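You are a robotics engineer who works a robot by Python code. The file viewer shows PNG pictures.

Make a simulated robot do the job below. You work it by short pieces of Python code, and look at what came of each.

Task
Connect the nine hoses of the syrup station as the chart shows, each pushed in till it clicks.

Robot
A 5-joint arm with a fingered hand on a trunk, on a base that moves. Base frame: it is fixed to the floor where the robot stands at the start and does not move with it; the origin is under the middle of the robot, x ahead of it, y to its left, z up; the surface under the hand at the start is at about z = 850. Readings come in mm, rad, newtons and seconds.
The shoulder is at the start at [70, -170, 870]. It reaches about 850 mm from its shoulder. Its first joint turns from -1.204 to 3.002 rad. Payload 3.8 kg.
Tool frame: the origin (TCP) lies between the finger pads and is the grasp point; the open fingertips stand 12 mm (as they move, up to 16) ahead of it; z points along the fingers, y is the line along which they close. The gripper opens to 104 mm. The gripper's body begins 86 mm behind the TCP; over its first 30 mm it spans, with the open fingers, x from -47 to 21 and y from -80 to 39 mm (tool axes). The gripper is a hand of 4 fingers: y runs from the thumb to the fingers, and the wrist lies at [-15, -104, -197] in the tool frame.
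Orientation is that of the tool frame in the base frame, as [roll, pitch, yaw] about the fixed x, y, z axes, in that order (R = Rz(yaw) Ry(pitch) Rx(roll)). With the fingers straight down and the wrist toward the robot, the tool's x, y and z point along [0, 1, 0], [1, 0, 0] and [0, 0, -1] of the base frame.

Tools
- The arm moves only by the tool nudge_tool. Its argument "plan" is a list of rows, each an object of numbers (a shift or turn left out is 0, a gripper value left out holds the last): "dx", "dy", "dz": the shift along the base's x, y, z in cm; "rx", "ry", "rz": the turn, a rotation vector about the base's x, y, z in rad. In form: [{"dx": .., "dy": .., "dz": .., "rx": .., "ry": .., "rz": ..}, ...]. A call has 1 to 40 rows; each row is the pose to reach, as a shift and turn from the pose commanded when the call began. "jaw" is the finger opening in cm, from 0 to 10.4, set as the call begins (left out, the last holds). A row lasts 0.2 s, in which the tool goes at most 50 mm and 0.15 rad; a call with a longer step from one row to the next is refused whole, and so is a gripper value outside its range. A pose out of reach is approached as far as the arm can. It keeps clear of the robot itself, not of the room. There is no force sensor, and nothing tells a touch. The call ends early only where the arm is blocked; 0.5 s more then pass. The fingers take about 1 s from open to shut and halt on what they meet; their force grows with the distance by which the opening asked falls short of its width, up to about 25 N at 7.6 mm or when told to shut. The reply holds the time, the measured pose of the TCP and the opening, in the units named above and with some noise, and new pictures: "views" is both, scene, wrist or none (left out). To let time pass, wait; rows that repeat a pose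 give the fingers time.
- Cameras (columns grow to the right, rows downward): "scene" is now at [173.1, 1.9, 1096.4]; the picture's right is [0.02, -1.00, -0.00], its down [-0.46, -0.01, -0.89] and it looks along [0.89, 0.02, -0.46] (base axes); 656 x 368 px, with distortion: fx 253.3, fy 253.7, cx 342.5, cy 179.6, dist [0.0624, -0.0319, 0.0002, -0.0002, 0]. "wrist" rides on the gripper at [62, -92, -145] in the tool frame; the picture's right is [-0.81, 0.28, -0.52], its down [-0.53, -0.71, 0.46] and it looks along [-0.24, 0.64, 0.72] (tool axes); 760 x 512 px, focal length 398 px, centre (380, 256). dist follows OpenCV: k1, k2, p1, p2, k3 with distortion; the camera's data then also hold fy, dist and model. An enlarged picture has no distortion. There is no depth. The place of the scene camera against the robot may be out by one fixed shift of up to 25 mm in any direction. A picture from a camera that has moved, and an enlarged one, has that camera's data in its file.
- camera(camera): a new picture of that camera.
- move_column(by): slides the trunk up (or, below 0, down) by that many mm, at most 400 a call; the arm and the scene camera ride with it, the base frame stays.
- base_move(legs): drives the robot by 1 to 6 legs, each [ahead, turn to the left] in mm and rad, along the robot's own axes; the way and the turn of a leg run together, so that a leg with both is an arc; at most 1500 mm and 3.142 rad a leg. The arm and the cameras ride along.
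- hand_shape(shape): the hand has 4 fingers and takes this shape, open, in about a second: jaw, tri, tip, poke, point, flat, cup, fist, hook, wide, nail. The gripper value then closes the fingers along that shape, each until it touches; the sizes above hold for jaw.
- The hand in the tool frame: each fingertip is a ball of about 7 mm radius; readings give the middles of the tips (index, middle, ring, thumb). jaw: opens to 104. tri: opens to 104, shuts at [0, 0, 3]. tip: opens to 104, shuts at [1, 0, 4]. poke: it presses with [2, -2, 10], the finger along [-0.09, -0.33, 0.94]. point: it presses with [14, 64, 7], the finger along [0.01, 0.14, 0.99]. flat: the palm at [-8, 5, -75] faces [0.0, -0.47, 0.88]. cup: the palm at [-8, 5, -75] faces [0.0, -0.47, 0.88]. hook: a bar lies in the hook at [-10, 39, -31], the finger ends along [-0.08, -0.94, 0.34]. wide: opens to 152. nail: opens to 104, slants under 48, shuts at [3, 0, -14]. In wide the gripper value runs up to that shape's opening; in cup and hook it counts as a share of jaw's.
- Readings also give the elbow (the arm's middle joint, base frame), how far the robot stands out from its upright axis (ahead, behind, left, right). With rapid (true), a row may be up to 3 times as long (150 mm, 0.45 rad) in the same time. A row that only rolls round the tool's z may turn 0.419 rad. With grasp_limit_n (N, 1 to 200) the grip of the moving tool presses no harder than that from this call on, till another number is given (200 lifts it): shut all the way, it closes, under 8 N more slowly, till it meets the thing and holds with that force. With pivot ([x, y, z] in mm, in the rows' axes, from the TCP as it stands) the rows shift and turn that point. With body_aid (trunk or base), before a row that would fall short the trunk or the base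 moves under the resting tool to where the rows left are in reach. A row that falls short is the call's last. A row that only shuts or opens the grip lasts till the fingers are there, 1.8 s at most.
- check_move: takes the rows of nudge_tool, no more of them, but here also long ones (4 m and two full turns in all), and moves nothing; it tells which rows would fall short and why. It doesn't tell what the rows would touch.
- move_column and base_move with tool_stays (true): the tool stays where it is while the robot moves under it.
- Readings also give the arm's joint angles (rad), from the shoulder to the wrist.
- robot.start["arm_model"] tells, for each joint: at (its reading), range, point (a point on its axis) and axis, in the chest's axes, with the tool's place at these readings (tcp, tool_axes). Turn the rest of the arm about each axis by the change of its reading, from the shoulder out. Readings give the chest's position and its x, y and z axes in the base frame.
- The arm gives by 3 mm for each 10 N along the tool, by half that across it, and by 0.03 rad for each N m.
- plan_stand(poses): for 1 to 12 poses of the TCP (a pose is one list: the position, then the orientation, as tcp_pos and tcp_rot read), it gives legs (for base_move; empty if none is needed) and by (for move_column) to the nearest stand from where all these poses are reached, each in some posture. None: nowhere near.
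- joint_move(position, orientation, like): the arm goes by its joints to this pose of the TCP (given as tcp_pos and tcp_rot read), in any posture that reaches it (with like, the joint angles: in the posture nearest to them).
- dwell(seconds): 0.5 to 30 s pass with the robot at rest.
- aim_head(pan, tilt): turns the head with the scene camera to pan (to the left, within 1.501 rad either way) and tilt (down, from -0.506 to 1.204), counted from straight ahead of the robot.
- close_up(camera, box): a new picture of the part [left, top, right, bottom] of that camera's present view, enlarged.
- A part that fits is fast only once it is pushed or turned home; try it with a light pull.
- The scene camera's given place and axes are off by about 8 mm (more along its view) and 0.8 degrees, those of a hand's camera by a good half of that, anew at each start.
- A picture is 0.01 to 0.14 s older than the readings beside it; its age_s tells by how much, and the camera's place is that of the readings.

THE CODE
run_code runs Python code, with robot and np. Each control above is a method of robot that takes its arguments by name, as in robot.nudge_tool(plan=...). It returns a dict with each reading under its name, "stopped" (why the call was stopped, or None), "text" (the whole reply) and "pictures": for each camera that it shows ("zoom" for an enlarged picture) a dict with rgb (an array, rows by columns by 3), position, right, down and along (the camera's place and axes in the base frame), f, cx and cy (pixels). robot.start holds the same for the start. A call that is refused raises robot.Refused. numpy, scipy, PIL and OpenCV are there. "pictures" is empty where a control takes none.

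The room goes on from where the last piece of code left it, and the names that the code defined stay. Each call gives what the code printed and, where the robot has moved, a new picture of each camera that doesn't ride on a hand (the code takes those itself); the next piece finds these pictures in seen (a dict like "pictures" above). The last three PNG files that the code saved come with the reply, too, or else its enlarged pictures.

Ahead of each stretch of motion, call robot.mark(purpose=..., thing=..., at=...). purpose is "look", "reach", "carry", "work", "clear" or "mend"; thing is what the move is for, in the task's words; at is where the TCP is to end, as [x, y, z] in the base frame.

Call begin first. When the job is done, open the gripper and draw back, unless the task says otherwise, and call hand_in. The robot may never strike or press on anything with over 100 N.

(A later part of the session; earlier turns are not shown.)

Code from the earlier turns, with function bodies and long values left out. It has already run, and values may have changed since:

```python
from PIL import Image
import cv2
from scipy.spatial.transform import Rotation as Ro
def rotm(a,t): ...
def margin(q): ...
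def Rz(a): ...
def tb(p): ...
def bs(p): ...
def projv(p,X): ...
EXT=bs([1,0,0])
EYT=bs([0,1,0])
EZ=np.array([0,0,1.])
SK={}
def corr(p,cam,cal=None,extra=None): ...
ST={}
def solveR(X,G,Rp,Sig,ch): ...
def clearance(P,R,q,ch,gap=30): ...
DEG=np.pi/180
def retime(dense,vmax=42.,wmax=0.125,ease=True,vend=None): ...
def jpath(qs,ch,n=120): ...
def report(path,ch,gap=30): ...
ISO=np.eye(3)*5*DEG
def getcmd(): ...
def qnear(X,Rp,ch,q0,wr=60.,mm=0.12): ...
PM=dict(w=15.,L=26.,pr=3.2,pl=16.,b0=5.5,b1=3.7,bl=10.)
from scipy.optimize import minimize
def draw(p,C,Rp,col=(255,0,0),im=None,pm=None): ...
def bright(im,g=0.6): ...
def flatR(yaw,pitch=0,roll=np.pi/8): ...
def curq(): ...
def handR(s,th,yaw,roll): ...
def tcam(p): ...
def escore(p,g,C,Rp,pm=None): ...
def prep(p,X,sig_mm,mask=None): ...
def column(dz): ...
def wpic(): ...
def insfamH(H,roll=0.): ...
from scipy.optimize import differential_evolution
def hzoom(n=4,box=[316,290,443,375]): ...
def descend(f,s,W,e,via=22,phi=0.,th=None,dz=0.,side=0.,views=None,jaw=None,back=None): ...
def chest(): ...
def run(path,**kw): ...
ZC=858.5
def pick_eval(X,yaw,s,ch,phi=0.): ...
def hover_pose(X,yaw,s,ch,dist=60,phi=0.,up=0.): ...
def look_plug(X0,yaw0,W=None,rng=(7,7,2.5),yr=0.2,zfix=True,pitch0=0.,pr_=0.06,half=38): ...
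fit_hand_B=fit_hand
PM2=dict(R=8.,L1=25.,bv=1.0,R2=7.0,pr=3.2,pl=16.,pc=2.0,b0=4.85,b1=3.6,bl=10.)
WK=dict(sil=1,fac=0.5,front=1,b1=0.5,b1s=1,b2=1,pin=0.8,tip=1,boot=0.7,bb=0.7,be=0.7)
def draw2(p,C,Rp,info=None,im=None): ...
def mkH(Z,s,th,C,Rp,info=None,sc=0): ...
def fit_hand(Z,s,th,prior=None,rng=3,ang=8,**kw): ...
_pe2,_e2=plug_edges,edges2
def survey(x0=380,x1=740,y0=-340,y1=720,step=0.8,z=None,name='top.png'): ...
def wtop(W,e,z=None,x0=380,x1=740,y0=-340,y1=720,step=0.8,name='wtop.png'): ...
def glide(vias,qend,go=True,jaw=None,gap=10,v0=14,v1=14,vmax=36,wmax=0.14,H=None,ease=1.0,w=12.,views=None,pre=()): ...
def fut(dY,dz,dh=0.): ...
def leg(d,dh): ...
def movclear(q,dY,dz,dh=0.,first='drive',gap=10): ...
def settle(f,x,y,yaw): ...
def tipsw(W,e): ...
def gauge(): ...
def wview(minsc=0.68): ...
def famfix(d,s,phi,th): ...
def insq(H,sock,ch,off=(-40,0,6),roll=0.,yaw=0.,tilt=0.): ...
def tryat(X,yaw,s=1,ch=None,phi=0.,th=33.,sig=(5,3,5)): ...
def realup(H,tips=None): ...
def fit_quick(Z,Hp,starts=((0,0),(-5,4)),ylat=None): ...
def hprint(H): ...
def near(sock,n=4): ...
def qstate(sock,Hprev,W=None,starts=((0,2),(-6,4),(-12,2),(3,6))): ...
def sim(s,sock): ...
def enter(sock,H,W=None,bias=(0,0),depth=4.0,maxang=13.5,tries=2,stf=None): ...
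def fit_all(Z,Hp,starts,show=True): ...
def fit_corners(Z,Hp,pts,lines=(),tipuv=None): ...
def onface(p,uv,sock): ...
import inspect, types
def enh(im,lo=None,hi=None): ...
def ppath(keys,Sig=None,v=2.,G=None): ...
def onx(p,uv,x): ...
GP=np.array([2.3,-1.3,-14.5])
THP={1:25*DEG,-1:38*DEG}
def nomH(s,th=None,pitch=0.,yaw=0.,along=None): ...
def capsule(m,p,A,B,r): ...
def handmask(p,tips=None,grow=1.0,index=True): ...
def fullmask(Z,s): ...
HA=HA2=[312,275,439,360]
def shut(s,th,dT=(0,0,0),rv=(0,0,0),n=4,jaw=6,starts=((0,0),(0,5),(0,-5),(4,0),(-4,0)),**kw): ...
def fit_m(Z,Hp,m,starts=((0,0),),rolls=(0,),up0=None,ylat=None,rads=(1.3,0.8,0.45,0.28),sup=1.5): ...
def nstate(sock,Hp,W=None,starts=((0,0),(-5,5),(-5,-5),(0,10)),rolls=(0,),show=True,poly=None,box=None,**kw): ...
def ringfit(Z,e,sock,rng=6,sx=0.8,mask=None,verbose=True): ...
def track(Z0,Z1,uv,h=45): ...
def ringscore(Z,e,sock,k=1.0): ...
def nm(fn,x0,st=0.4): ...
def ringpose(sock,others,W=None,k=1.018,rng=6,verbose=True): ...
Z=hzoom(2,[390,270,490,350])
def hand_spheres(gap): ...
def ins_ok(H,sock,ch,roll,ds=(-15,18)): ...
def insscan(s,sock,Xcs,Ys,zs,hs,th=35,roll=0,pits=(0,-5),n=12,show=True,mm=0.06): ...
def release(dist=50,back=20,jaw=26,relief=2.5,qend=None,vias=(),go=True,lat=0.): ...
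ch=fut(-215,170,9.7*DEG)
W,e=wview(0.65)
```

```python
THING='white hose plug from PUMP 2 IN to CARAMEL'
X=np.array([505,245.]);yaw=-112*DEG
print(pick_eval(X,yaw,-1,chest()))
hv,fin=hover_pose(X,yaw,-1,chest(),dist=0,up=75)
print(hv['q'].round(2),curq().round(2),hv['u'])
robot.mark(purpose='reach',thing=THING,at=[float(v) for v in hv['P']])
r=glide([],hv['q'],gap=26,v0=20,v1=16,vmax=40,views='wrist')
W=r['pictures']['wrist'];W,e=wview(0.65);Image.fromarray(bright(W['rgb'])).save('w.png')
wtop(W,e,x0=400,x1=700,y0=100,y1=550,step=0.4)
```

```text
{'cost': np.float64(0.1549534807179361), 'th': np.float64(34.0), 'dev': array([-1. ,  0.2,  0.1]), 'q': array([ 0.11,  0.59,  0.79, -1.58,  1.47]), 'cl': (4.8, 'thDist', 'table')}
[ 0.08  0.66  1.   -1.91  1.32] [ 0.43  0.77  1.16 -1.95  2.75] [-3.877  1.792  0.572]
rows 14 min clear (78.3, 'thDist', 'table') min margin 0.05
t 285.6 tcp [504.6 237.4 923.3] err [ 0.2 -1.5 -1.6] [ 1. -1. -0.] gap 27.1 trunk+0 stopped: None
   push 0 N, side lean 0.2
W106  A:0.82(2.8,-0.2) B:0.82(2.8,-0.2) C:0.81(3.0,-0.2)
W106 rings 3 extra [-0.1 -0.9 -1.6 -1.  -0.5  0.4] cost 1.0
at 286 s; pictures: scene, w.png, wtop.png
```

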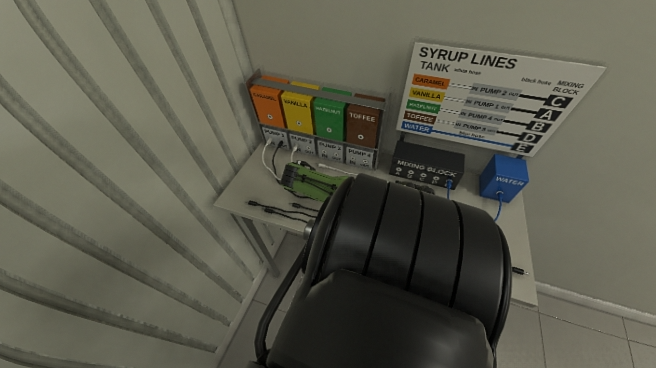

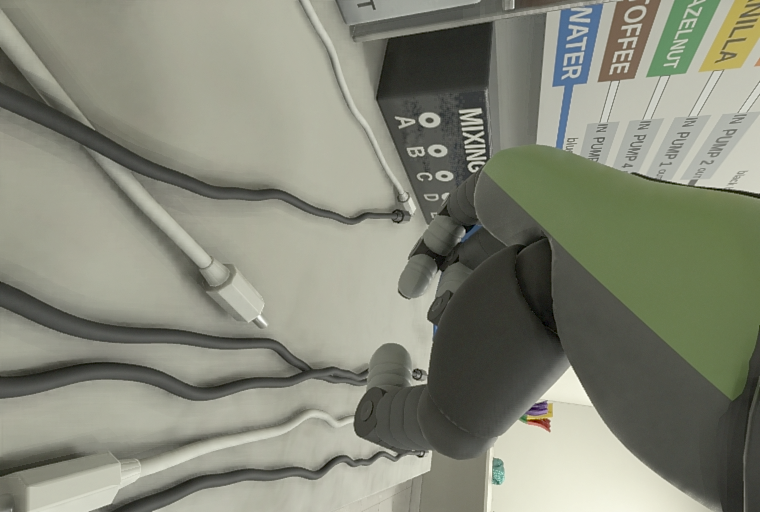

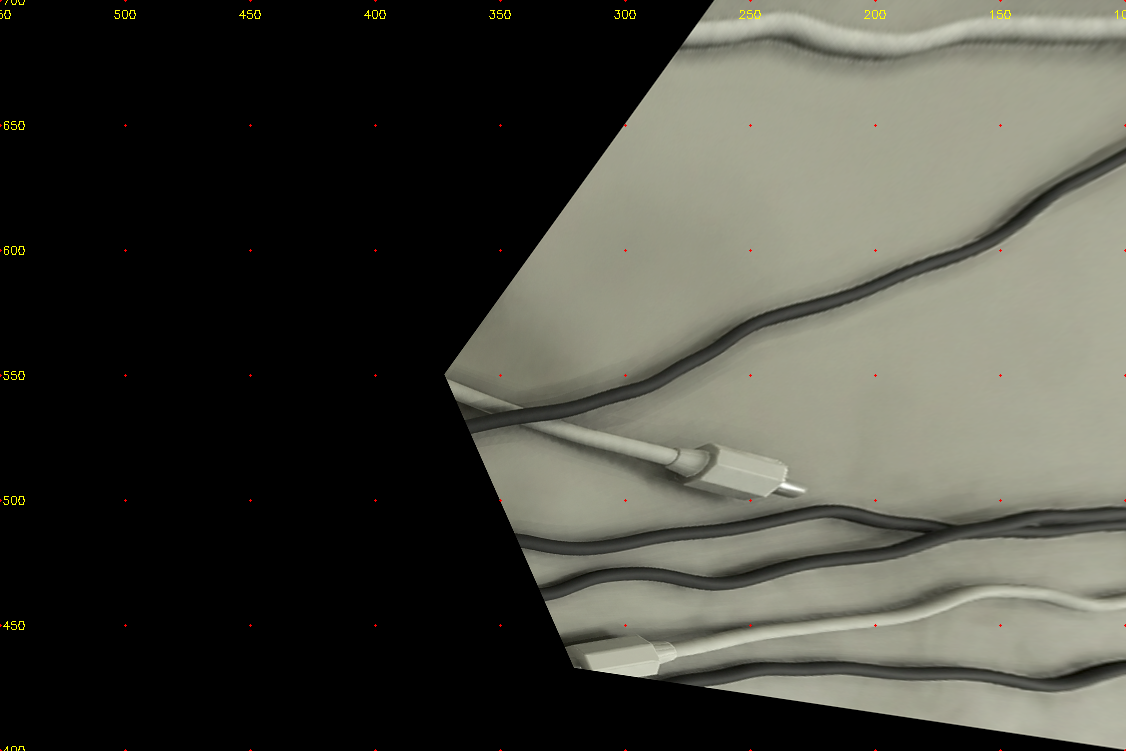

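```python
f=look_plug([511,255],-107*DEG,W=W,half=30);Image.fromarray(f['im']).save('z.png')
X=tb(f['C']);yaw=np.arctan2(*tb(f['R'][:,0])[[1,0]]);print(pick_eval(X,yaw,-1,chest()))
for Yc in (300,330,360):
    print(Yc,[ins_ok(nomH(-1,th_*DEG),'car',fut(Yc-43,0),0) for th_ in (30,35,40)])
```

```text
W107  A:0.82(2.8,-0.2) B:0.82(2.8,-0.2) C:0.81(3.0,-0.2)
W107 rings 3 extra [-0.1 -0.9 -1.6 -1.  -0.5  0.4] cost 1.0
plug at [510.1 262.9 858.9] yaw -104.9 pitch 0.4 roll 44.4 score 1.34
{'cost': np.float64(2.474312680736138), 'th': np.float64(29.2), 'dev': array([ 3.8, -0.9, -0.5]), 'q': array([ 0.04,  0.6 ,  0.92, -1.51,  1.46]), 'cl': (5.7, 'thDist', 'table')}
300 [{'roll': 22, 'q3': 0.65, 'm': 0.61, 'cl': (-3.0, 'ringPIP', 'rack')}, {'roll': 13, 'q3': 0.83, 'm': 0.66, 'cl': (0.6, 'ringPIP', 'rack')}, {'roll': 8, 'q3': 0.93, 'm': 0.66, 'cl': (4.2, 'ringPIP', 'rack')}]
330 [{'roll': 13, 'q3': 0.81, 'm': 0.5, 'cl': (-3.0, 'ringPIP', 'rack')}, {'roll': 7, 'q3': 0.93, 'm': 0.49, 'cl': (0.6, 'ringPIP', 'rack')}, {'roll': 2, 'q3': 1.01, 'm': 0.5, 'cl': (4.2, 'ringPIP', 'rack')}]
360 [{'roll': 5, 'q3': 0.91, 'm': 0.31, 'cl': (-3.0, 'ringPIP', 'rack')}, {'roll': 0, 'q3': 1.01, 'm': 0.3, 'cl': (0.6, 'ringPIP', 'rack')}, {'roll': -4, 'q3': 1.07, 'm': 0.32, 'cl': (4.2, 'ringPIP', 'rack')}]
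at 286 s; pictures: z.png
```

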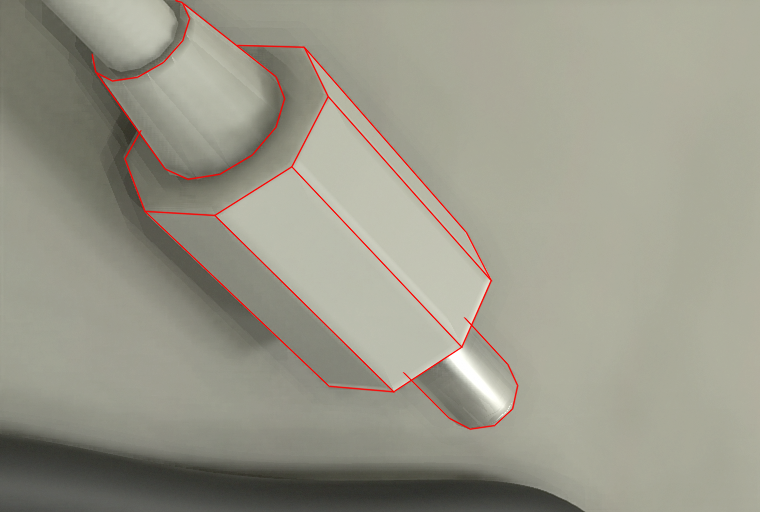

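```python
settle(f,X[0],X[1],yaw)
robot.mark(purpose='reach',thing=THING,at=[float(v) for v in bs([X[0],X[1],ZC-12])])
th,r=descend(f,-1,f['W'],f['e'],via=16,dz=0.6,phi=2.3*DEG,side=1.2,jaw=22)
W,e=wview(0.62);print(tipsw(W,e));gauge()
HB=[335,280,462,375]
Z=hzoom(1,HB);Image.fromarray(np.hstack([bright(W['rgb']),draw(corr(Z,'wrist',extra=e),f['C'],flatR(yaw,0,0),im=enh(Z['rgb']))])).save('w.png')
```

```text
theta 26.5 dev [ 6.5 -1.7 -1.1] off [-0.1 -2.  -1.1] q [ 0.01  0.6   0.97 -1.51  1.52]
rows 6 min clear (6.8, 'thDist', 'table') min margin 0.14
t 287.0 tcp [511.5 262.8 848.6] err [-0.4  1.   0.3] [-3.  2.  3.] gap 21.5 trunk+0 stopped: None
   push 2 N, side lean 0.0
W108  P4O:0.82(1.2,-1.2)
W108 rings 1 extra [-0.7 -0.6 -1.5 -0.5 -0.3  1. ] cost 0.8
[array([531.658, 263.743, 858.058]), array([495.81 , 273.765, 860.817])]
tips [[3.0, 19.0, -12.3], [1.4, -18.2, -14.9]] gap 21.5
at 287 s; pictures: scene, w.png
```

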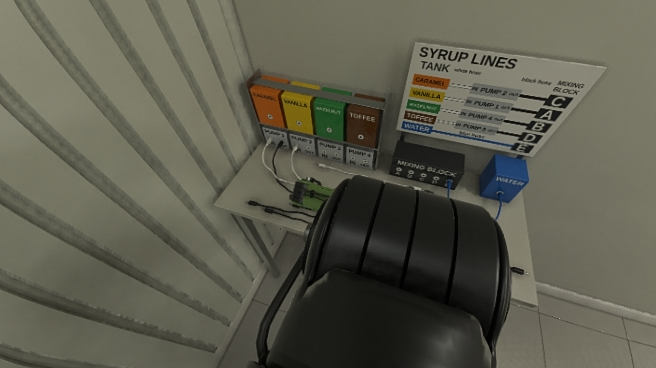

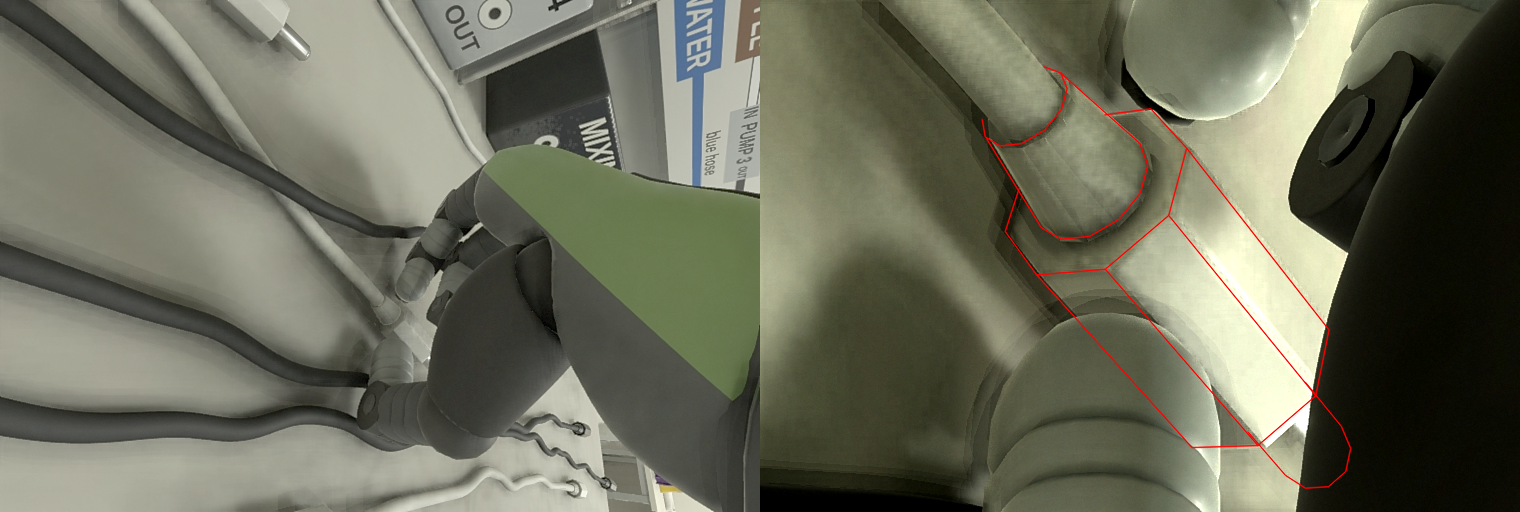

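```python
d=np.array([np.cos(yaw),np.sin(yaw),0])
def shut(s,th,dT=(0,0,0),rv=(0,0,0),n=4,jaw=0,**kw):
    Pc,Rc=getcmd();M=lambda t:Ro.from_rotvec(bs(rv)*DEG*t).as_matrix()@Rc
    Sg=np.array([Rc[:,1]*5*DEG,np.cross(Rc[:,1],EZ)*0.5*DEG,EZ*1.5*DEG]).T
    q0=solveR(Pc+Rc@GP+bs(dT)*0.5,GP,M(0.5),Sg,chest());q=solveR(Pc+Rc@GP+bs(dT),GP,M(1),Sg,chest());print('u',(q['u']*[5,.5,1.5]).round(1))
    run([q0]+[q]*(n-1),jaw=jaw,**kw);gauge()
    return hzoom(1,HB if s<0 else HA)
HB=[335,282,462,378]
Z=shut(-1,th,dT=(0,0,-0.5),rv=2.2*d)
Pc,Rc=getcmd();th=np.arcsin(Rc[:,2]@bs(d));print(th/DEG)
H=fit_m(Z,nomH(-1,th),fullmask(Z,-1),starts=((0,0),(0,4),(0,-4)),rolls=(0,));hprint(H);realup(H)
Image.fromarray(draw2(tcam(Z),H['C'],H['R'],H['info'],im=enh(Z['rgb']))).save('w.png')
```

```text
u [ 5.8 -0.2 -0.5]
t 288.2 tcp [512.  263.9 845.6] err [-0.6  0.9 -1.5] [-2.  4.  2.] gap 9.3 trunk+0 stopped: None
   push 4 N, side lean -0.0
tips [[4.1, 10.8, -13.0], [0.8, -14.2, -15.6]] gap 9.3
20.67392900737035
merits [np.float64(6.2), np.float64(6.1), np.float64(2.7)]
in hand: along,side,up [ 7.8  -2.5   2.77] pitch,yaw,roll [-17.  -12.   22.5] merit 6.2 tip [-34.3  -9.6 -12.7]
tips rel. plug (along, side, up): index [-12.7  12.4  -1.2] thumb [ -4.6 -11.6   0.1]
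at 288 s; pictures: scene, w.png
```

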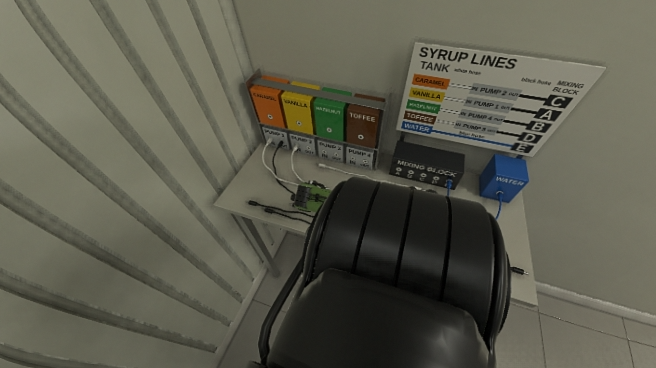

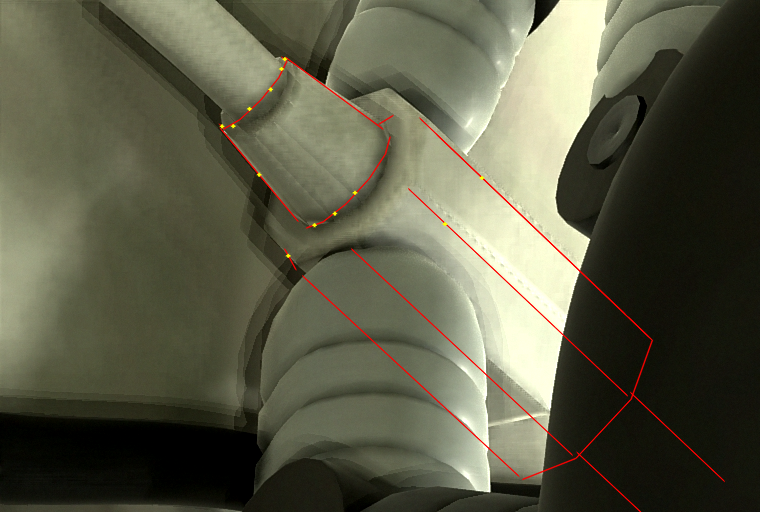

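```python
def clahe(im,c=3.0):
    g=cv2.cvtColor(im,cv2.COLOR_RGB2GRAY);g=cv2.createCLAHE(c,(4,4)).apply(cv2.GaussianBlur(g,(0,0),0.8));return np.dstack([g]*3).copy()
Z=hzoom(6,[345,285,445,378])
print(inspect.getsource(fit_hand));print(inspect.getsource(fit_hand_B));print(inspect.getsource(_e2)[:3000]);print(PM,PM2,WK)
H0=nomH(-1,th)
Image.fromarray(np.hstack([clahe(Z['rgb']),draw(tcam(Z),H0['C'],H0['R'],im=enh(Z['rgb']))])).save('w.png')
```

```text
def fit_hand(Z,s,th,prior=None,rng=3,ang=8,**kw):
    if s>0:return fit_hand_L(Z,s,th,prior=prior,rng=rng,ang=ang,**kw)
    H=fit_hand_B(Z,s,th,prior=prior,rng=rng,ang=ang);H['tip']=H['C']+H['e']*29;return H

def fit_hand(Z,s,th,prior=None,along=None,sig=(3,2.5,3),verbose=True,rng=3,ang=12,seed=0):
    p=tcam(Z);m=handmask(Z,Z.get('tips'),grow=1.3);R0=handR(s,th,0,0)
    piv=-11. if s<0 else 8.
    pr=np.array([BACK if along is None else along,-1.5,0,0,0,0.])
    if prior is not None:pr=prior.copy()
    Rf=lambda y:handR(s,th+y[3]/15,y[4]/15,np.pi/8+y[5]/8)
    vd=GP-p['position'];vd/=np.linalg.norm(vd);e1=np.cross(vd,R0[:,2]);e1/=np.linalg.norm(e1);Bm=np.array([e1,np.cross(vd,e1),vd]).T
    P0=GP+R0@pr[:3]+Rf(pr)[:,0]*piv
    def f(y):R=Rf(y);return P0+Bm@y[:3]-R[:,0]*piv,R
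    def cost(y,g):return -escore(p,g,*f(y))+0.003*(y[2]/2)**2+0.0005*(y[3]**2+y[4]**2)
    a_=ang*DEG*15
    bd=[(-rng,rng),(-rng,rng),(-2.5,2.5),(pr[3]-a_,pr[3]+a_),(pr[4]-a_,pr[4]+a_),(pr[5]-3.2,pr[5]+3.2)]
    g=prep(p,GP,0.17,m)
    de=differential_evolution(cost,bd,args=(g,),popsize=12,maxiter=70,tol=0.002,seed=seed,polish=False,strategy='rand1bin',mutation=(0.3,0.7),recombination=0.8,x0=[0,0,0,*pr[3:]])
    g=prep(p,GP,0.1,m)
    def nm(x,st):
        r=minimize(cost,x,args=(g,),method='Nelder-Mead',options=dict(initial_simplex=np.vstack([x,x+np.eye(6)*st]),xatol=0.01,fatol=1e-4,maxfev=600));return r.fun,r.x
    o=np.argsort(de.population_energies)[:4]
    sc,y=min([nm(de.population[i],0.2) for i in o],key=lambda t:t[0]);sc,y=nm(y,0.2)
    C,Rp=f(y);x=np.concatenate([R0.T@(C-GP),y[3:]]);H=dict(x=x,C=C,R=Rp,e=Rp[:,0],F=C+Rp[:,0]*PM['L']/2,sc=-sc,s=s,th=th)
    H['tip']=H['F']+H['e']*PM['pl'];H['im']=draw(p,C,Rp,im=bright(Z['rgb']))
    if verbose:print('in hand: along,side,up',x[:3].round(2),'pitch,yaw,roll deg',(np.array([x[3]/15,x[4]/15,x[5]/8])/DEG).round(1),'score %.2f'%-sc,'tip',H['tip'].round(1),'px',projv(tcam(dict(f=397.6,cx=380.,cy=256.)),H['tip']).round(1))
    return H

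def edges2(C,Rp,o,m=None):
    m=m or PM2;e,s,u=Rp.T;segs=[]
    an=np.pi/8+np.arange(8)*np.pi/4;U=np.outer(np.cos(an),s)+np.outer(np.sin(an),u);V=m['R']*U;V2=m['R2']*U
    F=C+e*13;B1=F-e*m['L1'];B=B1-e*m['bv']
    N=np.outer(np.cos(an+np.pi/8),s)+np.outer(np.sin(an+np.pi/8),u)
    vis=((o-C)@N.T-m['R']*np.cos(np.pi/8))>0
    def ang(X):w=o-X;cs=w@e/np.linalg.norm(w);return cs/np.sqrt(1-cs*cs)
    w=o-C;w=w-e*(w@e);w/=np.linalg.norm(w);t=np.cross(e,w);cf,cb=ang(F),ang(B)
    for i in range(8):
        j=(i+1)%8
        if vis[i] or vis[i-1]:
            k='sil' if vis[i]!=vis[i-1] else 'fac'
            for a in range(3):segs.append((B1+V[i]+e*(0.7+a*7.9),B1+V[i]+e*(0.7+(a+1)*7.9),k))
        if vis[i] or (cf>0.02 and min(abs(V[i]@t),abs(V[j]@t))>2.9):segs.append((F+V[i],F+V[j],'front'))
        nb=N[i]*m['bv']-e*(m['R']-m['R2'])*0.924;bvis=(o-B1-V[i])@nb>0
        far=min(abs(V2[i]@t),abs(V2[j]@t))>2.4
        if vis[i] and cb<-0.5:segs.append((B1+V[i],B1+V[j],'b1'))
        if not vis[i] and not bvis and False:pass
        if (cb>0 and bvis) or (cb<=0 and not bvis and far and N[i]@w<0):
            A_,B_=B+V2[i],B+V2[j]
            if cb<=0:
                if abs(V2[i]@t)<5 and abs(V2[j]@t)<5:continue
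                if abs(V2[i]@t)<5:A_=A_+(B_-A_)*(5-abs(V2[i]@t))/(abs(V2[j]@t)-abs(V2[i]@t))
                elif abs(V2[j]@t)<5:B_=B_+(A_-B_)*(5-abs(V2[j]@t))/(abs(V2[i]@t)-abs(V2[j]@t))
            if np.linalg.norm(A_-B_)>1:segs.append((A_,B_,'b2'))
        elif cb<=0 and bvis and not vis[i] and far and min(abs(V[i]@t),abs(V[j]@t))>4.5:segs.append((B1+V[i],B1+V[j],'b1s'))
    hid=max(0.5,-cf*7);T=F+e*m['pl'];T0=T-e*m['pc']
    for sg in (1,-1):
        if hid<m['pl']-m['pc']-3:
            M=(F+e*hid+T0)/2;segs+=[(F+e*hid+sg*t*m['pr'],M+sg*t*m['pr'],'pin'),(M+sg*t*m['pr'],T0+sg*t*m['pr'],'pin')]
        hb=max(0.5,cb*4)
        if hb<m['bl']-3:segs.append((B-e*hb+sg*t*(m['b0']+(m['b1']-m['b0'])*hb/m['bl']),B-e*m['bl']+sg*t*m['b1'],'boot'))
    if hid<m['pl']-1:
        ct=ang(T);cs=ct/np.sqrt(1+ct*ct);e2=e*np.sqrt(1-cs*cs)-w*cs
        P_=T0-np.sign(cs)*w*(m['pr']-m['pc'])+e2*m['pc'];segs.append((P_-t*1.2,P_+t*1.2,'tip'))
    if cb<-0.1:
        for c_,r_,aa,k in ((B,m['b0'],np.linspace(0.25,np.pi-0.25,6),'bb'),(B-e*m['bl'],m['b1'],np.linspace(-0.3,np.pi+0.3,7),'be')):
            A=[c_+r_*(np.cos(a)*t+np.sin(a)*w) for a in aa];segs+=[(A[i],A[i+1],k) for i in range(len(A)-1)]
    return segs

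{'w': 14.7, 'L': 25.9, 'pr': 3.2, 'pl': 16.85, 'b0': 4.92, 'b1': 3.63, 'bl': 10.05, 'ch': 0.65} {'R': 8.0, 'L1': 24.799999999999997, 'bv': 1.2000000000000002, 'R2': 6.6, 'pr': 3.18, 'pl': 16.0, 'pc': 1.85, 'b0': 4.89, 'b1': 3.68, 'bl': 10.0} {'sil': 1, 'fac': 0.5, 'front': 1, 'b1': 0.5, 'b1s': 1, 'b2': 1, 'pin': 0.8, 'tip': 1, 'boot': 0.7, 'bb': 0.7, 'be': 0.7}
at 288 s; pictures: w.png
```

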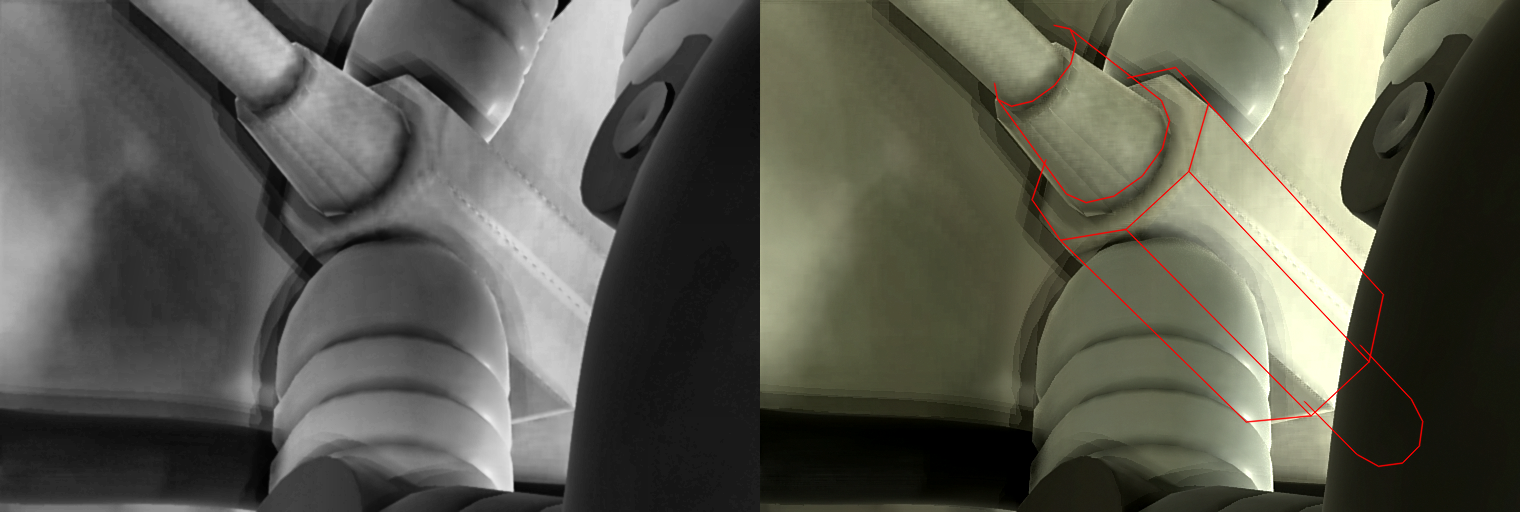

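```python
import time
t0=time.time();Hb=fit_hand_B(Z,-1,th,prior=np.array([6,0,0,-0.8,0.5,-3.1]),rng=2.5,ang=9);print(time.time()-t0);Hb['tip']=Hb['C']+29*Hb['e'];realup(Hb)
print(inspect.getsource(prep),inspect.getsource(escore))
Image.fromarray(draw(tcam(Z),Hb['C'],Hb['R'],im=clahe(Z['rgb']))).save('w.png')
```

```text
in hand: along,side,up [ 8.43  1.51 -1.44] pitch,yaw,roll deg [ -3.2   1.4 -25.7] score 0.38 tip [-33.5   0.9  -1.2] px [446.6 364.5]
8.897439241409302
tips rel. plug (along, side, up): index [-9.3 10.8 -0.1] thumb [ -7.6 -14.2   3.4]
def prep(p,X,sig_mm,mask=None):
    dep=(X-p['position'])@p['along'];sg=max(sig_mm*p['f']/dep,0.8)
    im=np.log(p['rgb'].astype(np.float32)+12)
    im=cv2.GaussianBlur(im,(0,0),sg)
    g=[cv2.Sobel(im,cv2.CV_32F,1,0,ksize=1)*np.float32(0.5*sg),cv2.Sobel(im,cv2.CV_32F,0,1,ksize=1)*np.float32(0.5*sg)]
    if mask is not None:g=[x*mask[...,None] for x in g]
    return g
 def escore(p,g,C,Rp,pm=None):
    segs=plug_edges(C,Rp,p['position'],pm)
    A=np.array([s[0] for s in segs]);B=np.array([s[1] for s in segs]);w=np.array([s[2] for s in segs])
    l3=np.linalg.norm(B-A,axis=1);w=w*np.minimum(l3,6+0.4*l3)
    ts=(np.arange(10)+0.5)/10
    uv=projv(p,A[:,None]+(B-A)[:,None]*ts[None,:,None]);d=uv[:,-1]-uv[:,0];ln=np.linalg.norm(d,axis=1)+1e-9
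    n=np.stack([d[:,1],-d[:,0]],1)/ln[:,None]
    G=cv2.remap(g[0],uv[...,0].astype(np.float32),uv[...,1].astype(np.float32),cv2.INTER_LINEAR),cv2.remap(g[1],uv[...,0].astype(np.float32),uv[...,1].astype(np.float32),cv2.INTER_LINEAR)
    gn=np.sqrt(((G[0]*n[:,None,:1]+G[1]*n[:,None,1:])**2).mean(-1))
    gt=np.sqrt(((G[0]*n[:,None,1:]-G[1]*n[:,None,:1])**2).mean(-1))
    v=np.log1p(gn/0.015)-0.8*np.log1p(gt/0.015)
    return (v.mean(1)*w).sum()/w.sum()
at 288 s; pictures: w.png
```

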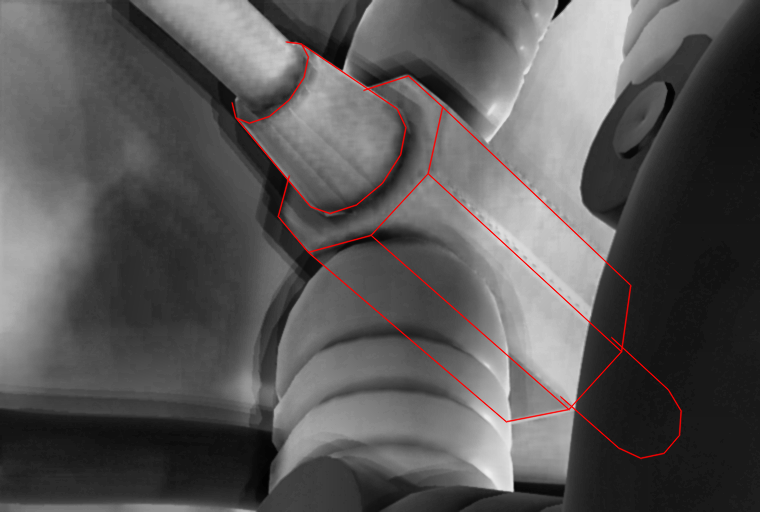

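```python
def z2w(Z,uv):return (np.array(uv,float)-[Z['cx'],Z['cy']])/Z['f']*397.6+[380,256]
edgeB=z2w(Z,[(640,-60),(618,40),(600,110),(578,185),(583,212),(612,232),(606,255),(583,340),(569,420),(563,492),(510,486)]);print(edgeB.round(1))
BODYC=np.vstack([[(760,512),(760,130),(525,138),(486,155),(466,180),(440,215),(452,250)],edgeB,[(400,392),(385,402),(385,470),(440,470),(480,462),(505,440),(530,395),(565,360),(640,512)]])
def gripmask(Z,s,grow=0.45,index=False):
    tips=np.array(Z.get('tips',ST['tips']));q=tcam(Z)
    uv=(BODYC-[380,256])/397.6*Z['f']+[Z['cx'],Z['cy']]
    m=np.ones(Z['rgb'].shape[:2],np.uint8);cv2.fillPoly(m,[uv.astype(np.int32)],0)
    th=tips[3]*0.5+0.5*np.array([tips[3][0],-14.1,-15.2]);IP=th+[0,-25,-11.5];capsule(m,q,th,IP,7.6);capsule(m,q,IP+[3,0,0],IP,11.5)
    k=int(grow*Z['f']/170)*2+1
    return cv2.erode(m,np.ones((k,k),np.uint8)).astype(np.float32)
def edgesB(C,Rp,o):
    """edges seen from behind: (A,B,weight)"""
    m=PM2;e,s_,u=Rp.T;segs=[];an=np.pi/8+np.arange(8)*np.pi/4;U=np.outer(np.cos(an),s_)+np.outer(np.sin(an),u);V=8*U;V2=m['R2']*U
    F=C+e*13;B1=F-e*m['L1'];B=B1-e*m['bv'];N=np.outer(np.cos(an+np.pi/8),s_)+np.outer(np.sin(an+np.pi/8),u);vis=((o-C)@N.T-7.39)>0
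    w=o-C;w=w-e*(w@e);w/=np.linalg.norm(w);t=np.cross(e,w)
    for i in range(8):
        j=(i+1)%8
        if vis[i] or vis[i-1]:segs.append((B1+V[i],F+V[i],1. if vis[i]!=vis[i-1] else 0.6))
        if vis[i]:segs.append((F+V[i],F+V[j],2.5))
        else:
            nb=N[i]*m['bv']-e*(8-m['R2'])*0.924;bvis=(o-B1-V[i])@nb>0;c_,VV=(B1,V) if bvis else (B,V2)
            ta,tb_=VV[i]@t,VV[j]@t
            for sg in (1,-1):
                a_,b_=sg*ta-4.7,sg*tb_-4.7
                if a_>0 and b_>0:segs.append((c_+VV[i],c_+VV[j],1.6))
                elif a_>0.5 or b_>0.5:
                    M=c_+VV[i]+(VV[j]-VV[i])*a_/(a_-b_);segs.append((c_+VV[i] if a_>0 else c_+VV[j],M,1.6))
    for sg in (1,-1):
        segs.append((B+sg*t*m['b0'],B-e*m['bl']+sg*t*m['b1'],1.2))
        segs.append((F+e*9+sg*t*m['pr'],F+e*14+sg*t*m['pr'],0.6))
    for c_,r_,aa,wt in ((B,m['b0'],np.linspace(0.2,np.pi-0.2,6),0.8),(B-e*m['bl'],m['b1'],np.linspace(-0.3,np.pi+0.3,7),0.8)):
        A=[c_+r_*(np.cos(a)*t+np.sin(a)*w) for a in aa];segs+=[(A[i],A[i+1],wt) for i in range(len(A)-1)]
    return segs
def escoreB(p,g,C,Rp):
    segs=edgesB(C,Rp,p['position']);A=np.array([s[0] for s in segs]);B=np.array([s[1] for s in segs]);w=np.array([s[2] for s in segs])
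    l3=np.linalg.norm(B-A,axis=1);w=w*np.minimum(l3,6+0.4*l3);ts=(np.arange(14)+0.5)/14
    uv=projv(p,A[:,None]+(B-A)[:,None]*ts[None,:,None]).astype(np.float32);d=uv[:,-1]-uv[:,0];n=np.stack([d[:,1],-d[:,0]],1)/(np.linalg.norm(d,axis=1)[:,None]+1e-9)
    G=[cv2.remap(x,uv[...,0],uv[...,1],cv2.INTER_LINEAR) for x in g]
    gn=np.abs(G[0]*n[:,None,0]+G[1]*n[:,None,1]);gt=np.abs(G[0]*n[:,None,1]-G[1]*n[:,None,0])
    return ((np.log1p(gn/0.008)-0.9*np.log1p(gt/0.008)).mean(1)*w).sum()/150
def prepg(p,sig_mm,m):
    sg=max(sig_mm*p['f']/160,0.8);im=cv2.GaussianBlur(np.log(p['rgb'].astype(np.float32).mean(2)+12),(0,0),sg)
    return [cv2.Sobel(im,cv2.CV_32F,a,1-a,ksize=1)*np.float32(0.5*sg)*m for a in (1,0)]
def drawB(p,C,Rp,im):
    for A,B,k in edgesB(C,Rp,p['position']):
        a_,b_=projv(p,np.array([A,B]));cv2.line(im,tuple(int(v*16) for v in a_),tuple(int(v*16) for v in b_),(255,0,0),1,cv2.LINE_AA,4)
    uv=projv(p,C+29*Rp[:,0]);cv2.circle(im,(int(uv[0]),int(uv[1])),3,(255,255,0),-1);return im
def fitB(Z,Hp,rng=2.0,ang=9,seed=0,it=45,pop=10,m=None,sy=0.45):
    p=tcam(Z);m=gripmask(Z,-1) if m is None else m;t=np.array(Z.get('tips',ST['tips']))[[0,3]];y0=0.5*((t[0,1]+t[1,1])/2-0.2)+0.5*-1.8
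    P0=Hp['C']-11*Hp['R'][:,0];vd=P0-p['position'];vd/=np.linalg.norm(vd);e1=np.cross(vd,Hp['R'][:,0]);e1/=np.linalg.norm(e1);Bm=np.array([e1,np.cross(vd,e1),vd]).T
    e2=np.cross(Hp['R'][:,0],e1)
    def f(y):
        R=Ro.from_rotvec((e1*y[3]+e2*y[4])/15).as_matrix()@Hp['R']@rotm(np.array([1.,0,0]),y[5]/8);return P0+Bm@y[:3]+11*R[:,0],R
    def cost(y,g):
        C,R=f(y);Xp=C+R[:,0]*((GP-C)@R[:,0]);return -escoreB(p,g,C,R)+0.01*((Xp[1]-y0)/sy)**2
    a_=ang*DEG*15;bd=[(-rng,rng),(-rng,rng),(-3,3),(-a_,a_),(-a_,a_),(-3.2,3.2)]
    g=prepg(p,0.2,m);de=differential_evolution(cost,bd,args=(g,),popsize=pop,maxiter=it,tol=0.002,seed=seed,polish=False,strategy='rand1bin',mutation=(0.3,0.7),recombination=0.8,x0=np.zeros(6))
    def nm_(x,st,g):
        r=minimize(cost,x,args=(g,),method='Nelder-Mead',options=dict(initial_simplex=np.vstack([x,x+np.eye(6)*st]),xatol=0.01,fatol=1e-4,maxfev=450));return r.fun,r.x
    c=[nm_(x,0.3,g) for x in [de.population[i] for i in np.argsort(de.population_energies)[:3]]+[np.zeros(6)]];g=prepg(p,0.1,m)
    c=sorted([nm_(x[1],0.15,g) for x in c],key=lambda t:t[0]);sc,y=nm_(c[0][1],0.15,g);C,Rp=f(y);H=mkH(Z,-1,Hp['th'],C,Rp,None,-sc*10)
    print('others',[(round(-a*10,1),(f(b)[0]+29*f(b)[1][:,0]).round(1).tolist()) for a,b in c]);hprint(H);realup(H)
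    H['im']=drawB(p,C,Rp,(clahe(Z['rgb'])*(0.7+0.3*m[...,None])).astype(np.uint8));return H
Hb['R']=Hb['R'];t0=time.time();H=fitB(Z,Hb);print(time.time()-t0);Image.fromarray(H['im']).save('w.png')
```

```text
[[442.2 274.1]
 [438.2 292.3]
 [435.  305. ]
 [431.  318.6]
 [431.9 323.5]
 [437.2 327.2]
 [436.1 331.3]
 [431.9 346.8]
 [429.3 361.3]
 [428.2 374.4]
 [418.6 373.3]]
others [(np.float64(11.8), [-31.4, 0.4, -3.0]), (np.float64(11.7), [-31.5, 0.4, -2.8]), (np.float64(11.7), [-31.5, 0.5, -2.8]), (np.float64(11.5), [-31.4, 0.4, -2.6])]
in hand: along,side,up [ 6.61  0.39 -0.01] pitch,yaw,roll [-2.2  2.5 17.4] merit 11.8 tip [-31.4   0.4  -3. ]
tips rel. plug (along, side, up): index [-7.3 12.  -1.8] thumb [ -6.1 -13.    1.8]
3.653989791870117
at 288 s; pictures: w.png
```

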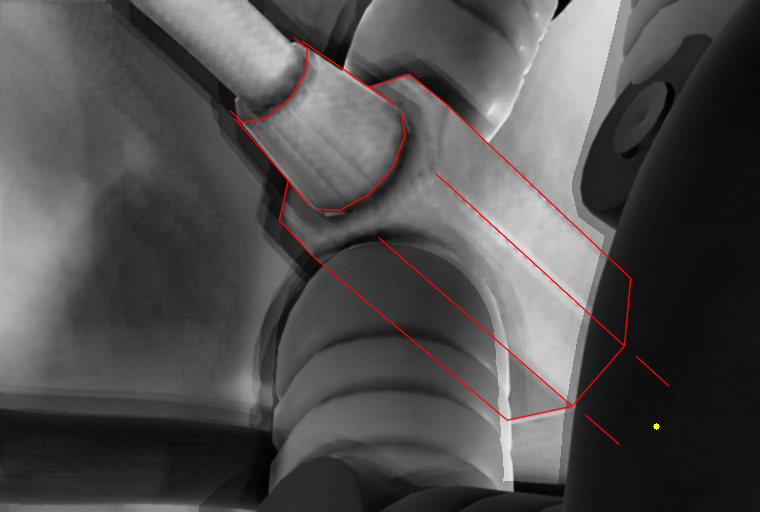

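```python
def poseq(H,Xp,yaw,tilt,roll,ch,sig=(12,3,3)):
    """posture with the pinch at Xp (table), plug heading yaw, nose up by tilt"""
    R,_=insfamH(H,roll*DEG);M=Rz(yaw*DEG)@rotm(-EYT,tilt*DEG);Sig=M@np.array([EXT*sig[0],EYT*sig[1],EZ*sig[2]]).T*DEG
    q=solveR(bs(Xp),GP,M@R,Sig,ch)
    if q is not None:print(Xp,'roll %.0f tilt %.0f yaw %.0f'%(roll+q['u'][0]*sig[0],tilt-q['u'][1]*sig[1],yaw+q['u'][2]*sig[2]),q['q'].round(2),'m %.2f'%margin(q['q']),clearance(q['P'],q['R'],q['q'],ch,10))
    else:print(Xp,'none')
    return q
dY=305;ch2=fut(dY,0)
for tl in (5,10,20):poseq(H,(682,634,1016),0,tl,5,ch2,sig=(12,.1,.1))
for yw in (-40,-25,-10):q1=poseq(H,(625,334,985),yw,10,5,chest())
q1=poseq(H,(625,334,985),-30,10,5,chest())
p_=glide([(520,280,880),(560,308,930)],q1['q'],go=False,H=H,v0=8,v1=14,vmax=24,wmax=0.11,ease=1.2)
print(movclear(q1['q'],dY,0))
```

```text
(682, 634, 1016) roll 4 tilt 5 yaw 0 [-0.7   1.28  1.04  0.17  1.04] m 0.45 (21.9, 'ringPIP', 'rack')
(682, 634, 1016) roll 0 tilt 10 yaw 0 [-0.75  1.31  1.12  0.01  1.01] m 0.41 (25.3, 'ringPIP', 'rack')
(682, 634, 1016) roll -5 tilt 20 yaw 0 [-0.73  1.3   1.25 -0.27  0.87] m 0.42 (31.7, 'ringPIP', 'rack')
(625, 334, 985) roll 7 tilt 10 yaw -40 [-0.49  1.06  1.43 -0.87  1.15] m 0.66 (71.9, 'ringPIP', 'rack')
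(625, 334, 985) roll 4 tilt 10 yaw -25 [-0.62  1.15  1.42 -0.62  1.12] m 0.53 (73.8, 'ringPIP', 'rack')
(625, 334, 985) roll 1 tilt 10 yaw -10 [-0.7   1.21  1.36 -0.36  1.02] m 0.45 (78.0, 'ringPIP', 'rack')
(625, 334, 985) roll 6 tilt 10 yaw -30 [-0.58  1.12  1.43 -0.7   1.13] m 0.57 (73.0, 'ringPIP', 'rack')
rows 13 min clear (24.2, 'thDist', 'table') min margin 0.51
   [514. 272. 864.] [-0.07  0.62  1.08 -1.49  1.63] [-0.24 -0.97  0.04] [ 0.96 -0.28  0.04]
   [527. 287. 893.] [-0.15  0.68  1.24 -1.48  1.52] [-0.06 -1.    0.04] [ 0.99 -0.1   0.05]
   [545. 299. 914.] [-0.24  0.75  1.36 -1.37  1.44] [ 0.16 -0.99  0.02] [0.99 0.12 0.07]
   [562. 309. 932.] [-0.33  0.83  1.43 -1.23  1.37] [ 0.37 -0.93  0.02] [0.94 0.33 0.1 ]
   [580. 318. 949.] [-0.42  0.92  1.46 -1.07  1.3 ] [ 0.56 -0.83  0.05] [0.85 0.52 0.12]
   [600. 326. 966.] [-0.5   1.01  1.47 -0.91  1.23] [ 0.72 -0.69  0.1 ] [0.71 0.69 0.12]
   [621. 333. 982.] [-0.57  1.1   1.43 -0.73  1.15] [ 0.84 -0.52  0.16] [0.55 0.83 0.11]
(63.0, 'idxMCP', 'left')
at 288 s; pictures: none, as the robot has not moved
```

```python
robot.mark(purpose='carry',thing=THING,at=[float(v) for v in SK['car']-45*EXT-12*EZ])
r=glide([(520,280,880),(560,308,930)],q1['q'],H=H,v0=8,v1=14,vmax=24,wmax=0.11,ease=1.2,views='wrist');gauge()
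HB=[345,285,445,378]
Z=hzoom(1,HB);Image.fromarray(np.hstack([bright(r['pictures']['wrist']['rgb']),drawB(tcam(Z),H['C'],H['R'],clahe(Z['rgb']))])).save('w.png')
```

```text
rows 13 min clear (24.2, 'thDist', 'table') min margin 0.51
t 291.8 tcp [633.4 331.5 972.8] err [-0.6 -0.1 -0.8] [2. 3. 5.] gap 7.6 trunk+0 stopped: None
   push 0 N, side lean 0.0
tips [[2.6, 11.0, -13.0], [2.2, -13.2, -15.9]] gap 7.6
at 292 s; pictures: scene, w.png
```

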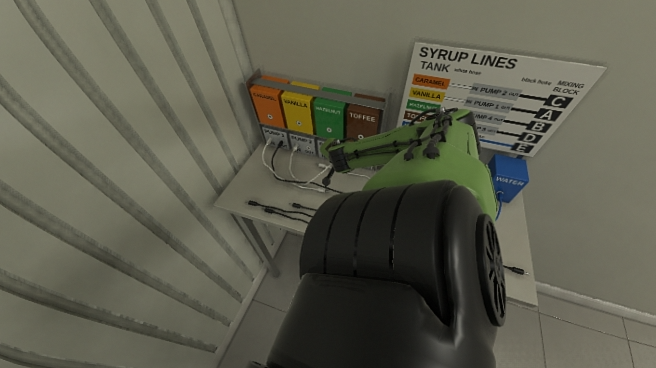

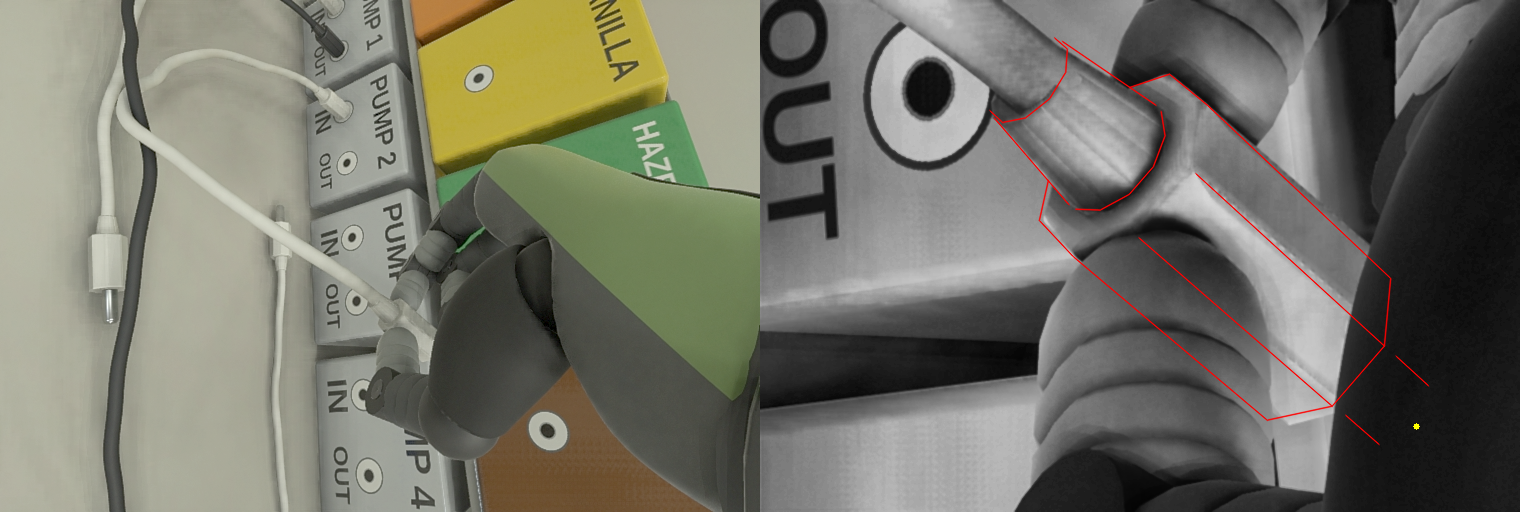

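```python
r=leg(305,0);gauge()
W=wpic();Z=hzoom(1,HB);Image.fromarray(np.hstack([bright(W['rgb']),drawB(tcam(Z),H['C'],H['R'],clahe(Z['rgb']))])).save('w.png')
```

```text
t 294.0 base [-36.036 345.502  -0.001] tcp [633.3 633.5 973.7] tcp-cmd (array([ 1.4, -3.6,  1.7]), array([1., 1., 1.])) gap 7.6 None
tips [[2.6, 11.0, -13.0], [0.8, -11.8, -16.3]] gap 7.6
at 296 s; pictures: scene, w.png
```

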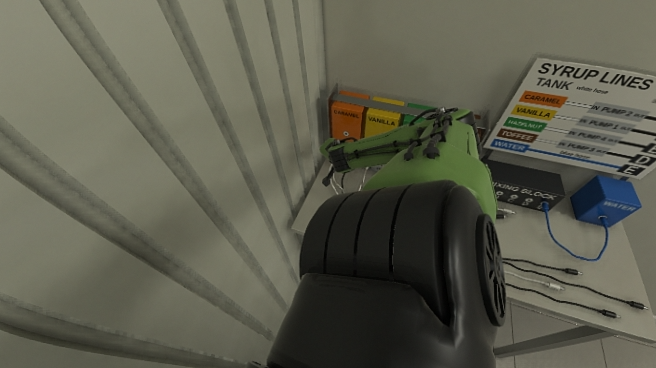

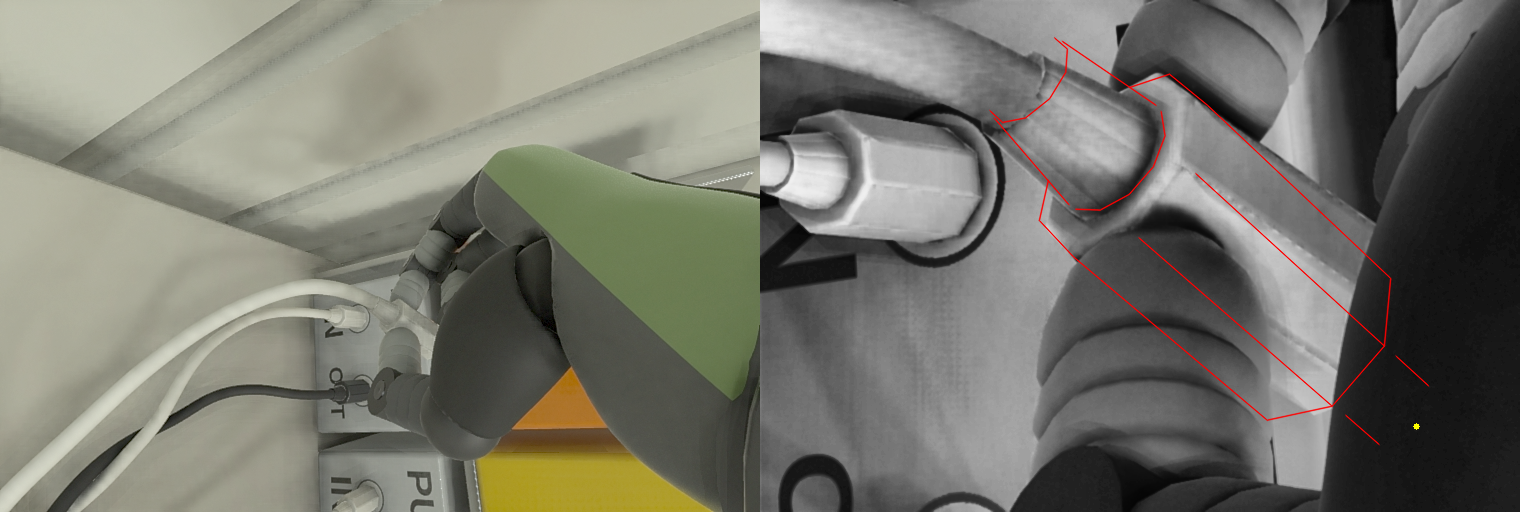

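```python
Z=hzoom(3,HB)
def turned(H,dp=0,dy=0):
    R0=handR(H['s'],H['th'],0,0);M=rotm(R0[:,1],dp*DEG)@rotm(R0[:,2],dy*DEG);return mkH(Z,H['s'],H['th'],GP+M@(H['C']-GP),M@H['R'])
H=fitB(Z,turned(H,-8,0),ang=8);Image.fromarray(H['im']).save('w.png')
for tl in (3,6,9):
    q=insq(H,'car',chest(),(-12,0,0),roll=5,tilt=tl)
    if q is None:print(tl,None);continue
    print(tl,q['q'].round(2),'roll',round(5+q['u'][0]*12),'theta',np.arcsin(q['R'][:,2]@EXT)/DEG,clearance(q['P'],q['R'],q['q'],chest(),10))
    q=insq(H,'car',chest(),(5,0,0),roll=5,tilt=tl);print('   ',None if q is None else (q['q'].round(2),round(5+q['u'][0]*12),clearance(q['P'],q['R'],q['q'],chest(),10)))
```

```text
others [(np.float64(8.6), [-32.5, 3.2, -6.7]), (np.float64(8.6), [-32.5, 3.2, -6.7]), (np.float64(8.4), [-32.3, 2.7, -6.2]), (np.float64(7.3), [-33.2, 0.7, -8.9])]
in hand: along,side,up [6.82 1.27 0.81] pitch,yaw,roll [-8.3  6.6 14.4] merit 8.6 tip [-32.5   3.2  -6.7]
tips rel. plug (along, side, up): index [-5.5 11.7 -1.5] thumb [ -7.1 -11.    2.4]
3 [-0.59  1.2   0.87  0.41  1.1 ] roll 13 theta 15.21121482753509 (15.1, 'ringPIP', 'rack')
    None
6 [-0.64  1.23  0.94  0.3   1.09] roll 10 theta 18.214963270872357 (17.1, 'ringPIP', 'rack')
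    (array([-0.4 ,  1.1 ,  0.64,  0.59,  0.94]), 21, (0.4, 'ringPIP', 'rack'))
9 [-0.67  1.25  1.    0.2   1.07] roll 7 theta 21.237733886526616 (18.9, 'ringPIP', 'rack')
    (array([-0.5 ,  1.15,  0.8 ,  0.4 ,  0.96]), 14, (2.3, 'ringPIP', 'rack'))
at 296 s; pictures: w.png
```

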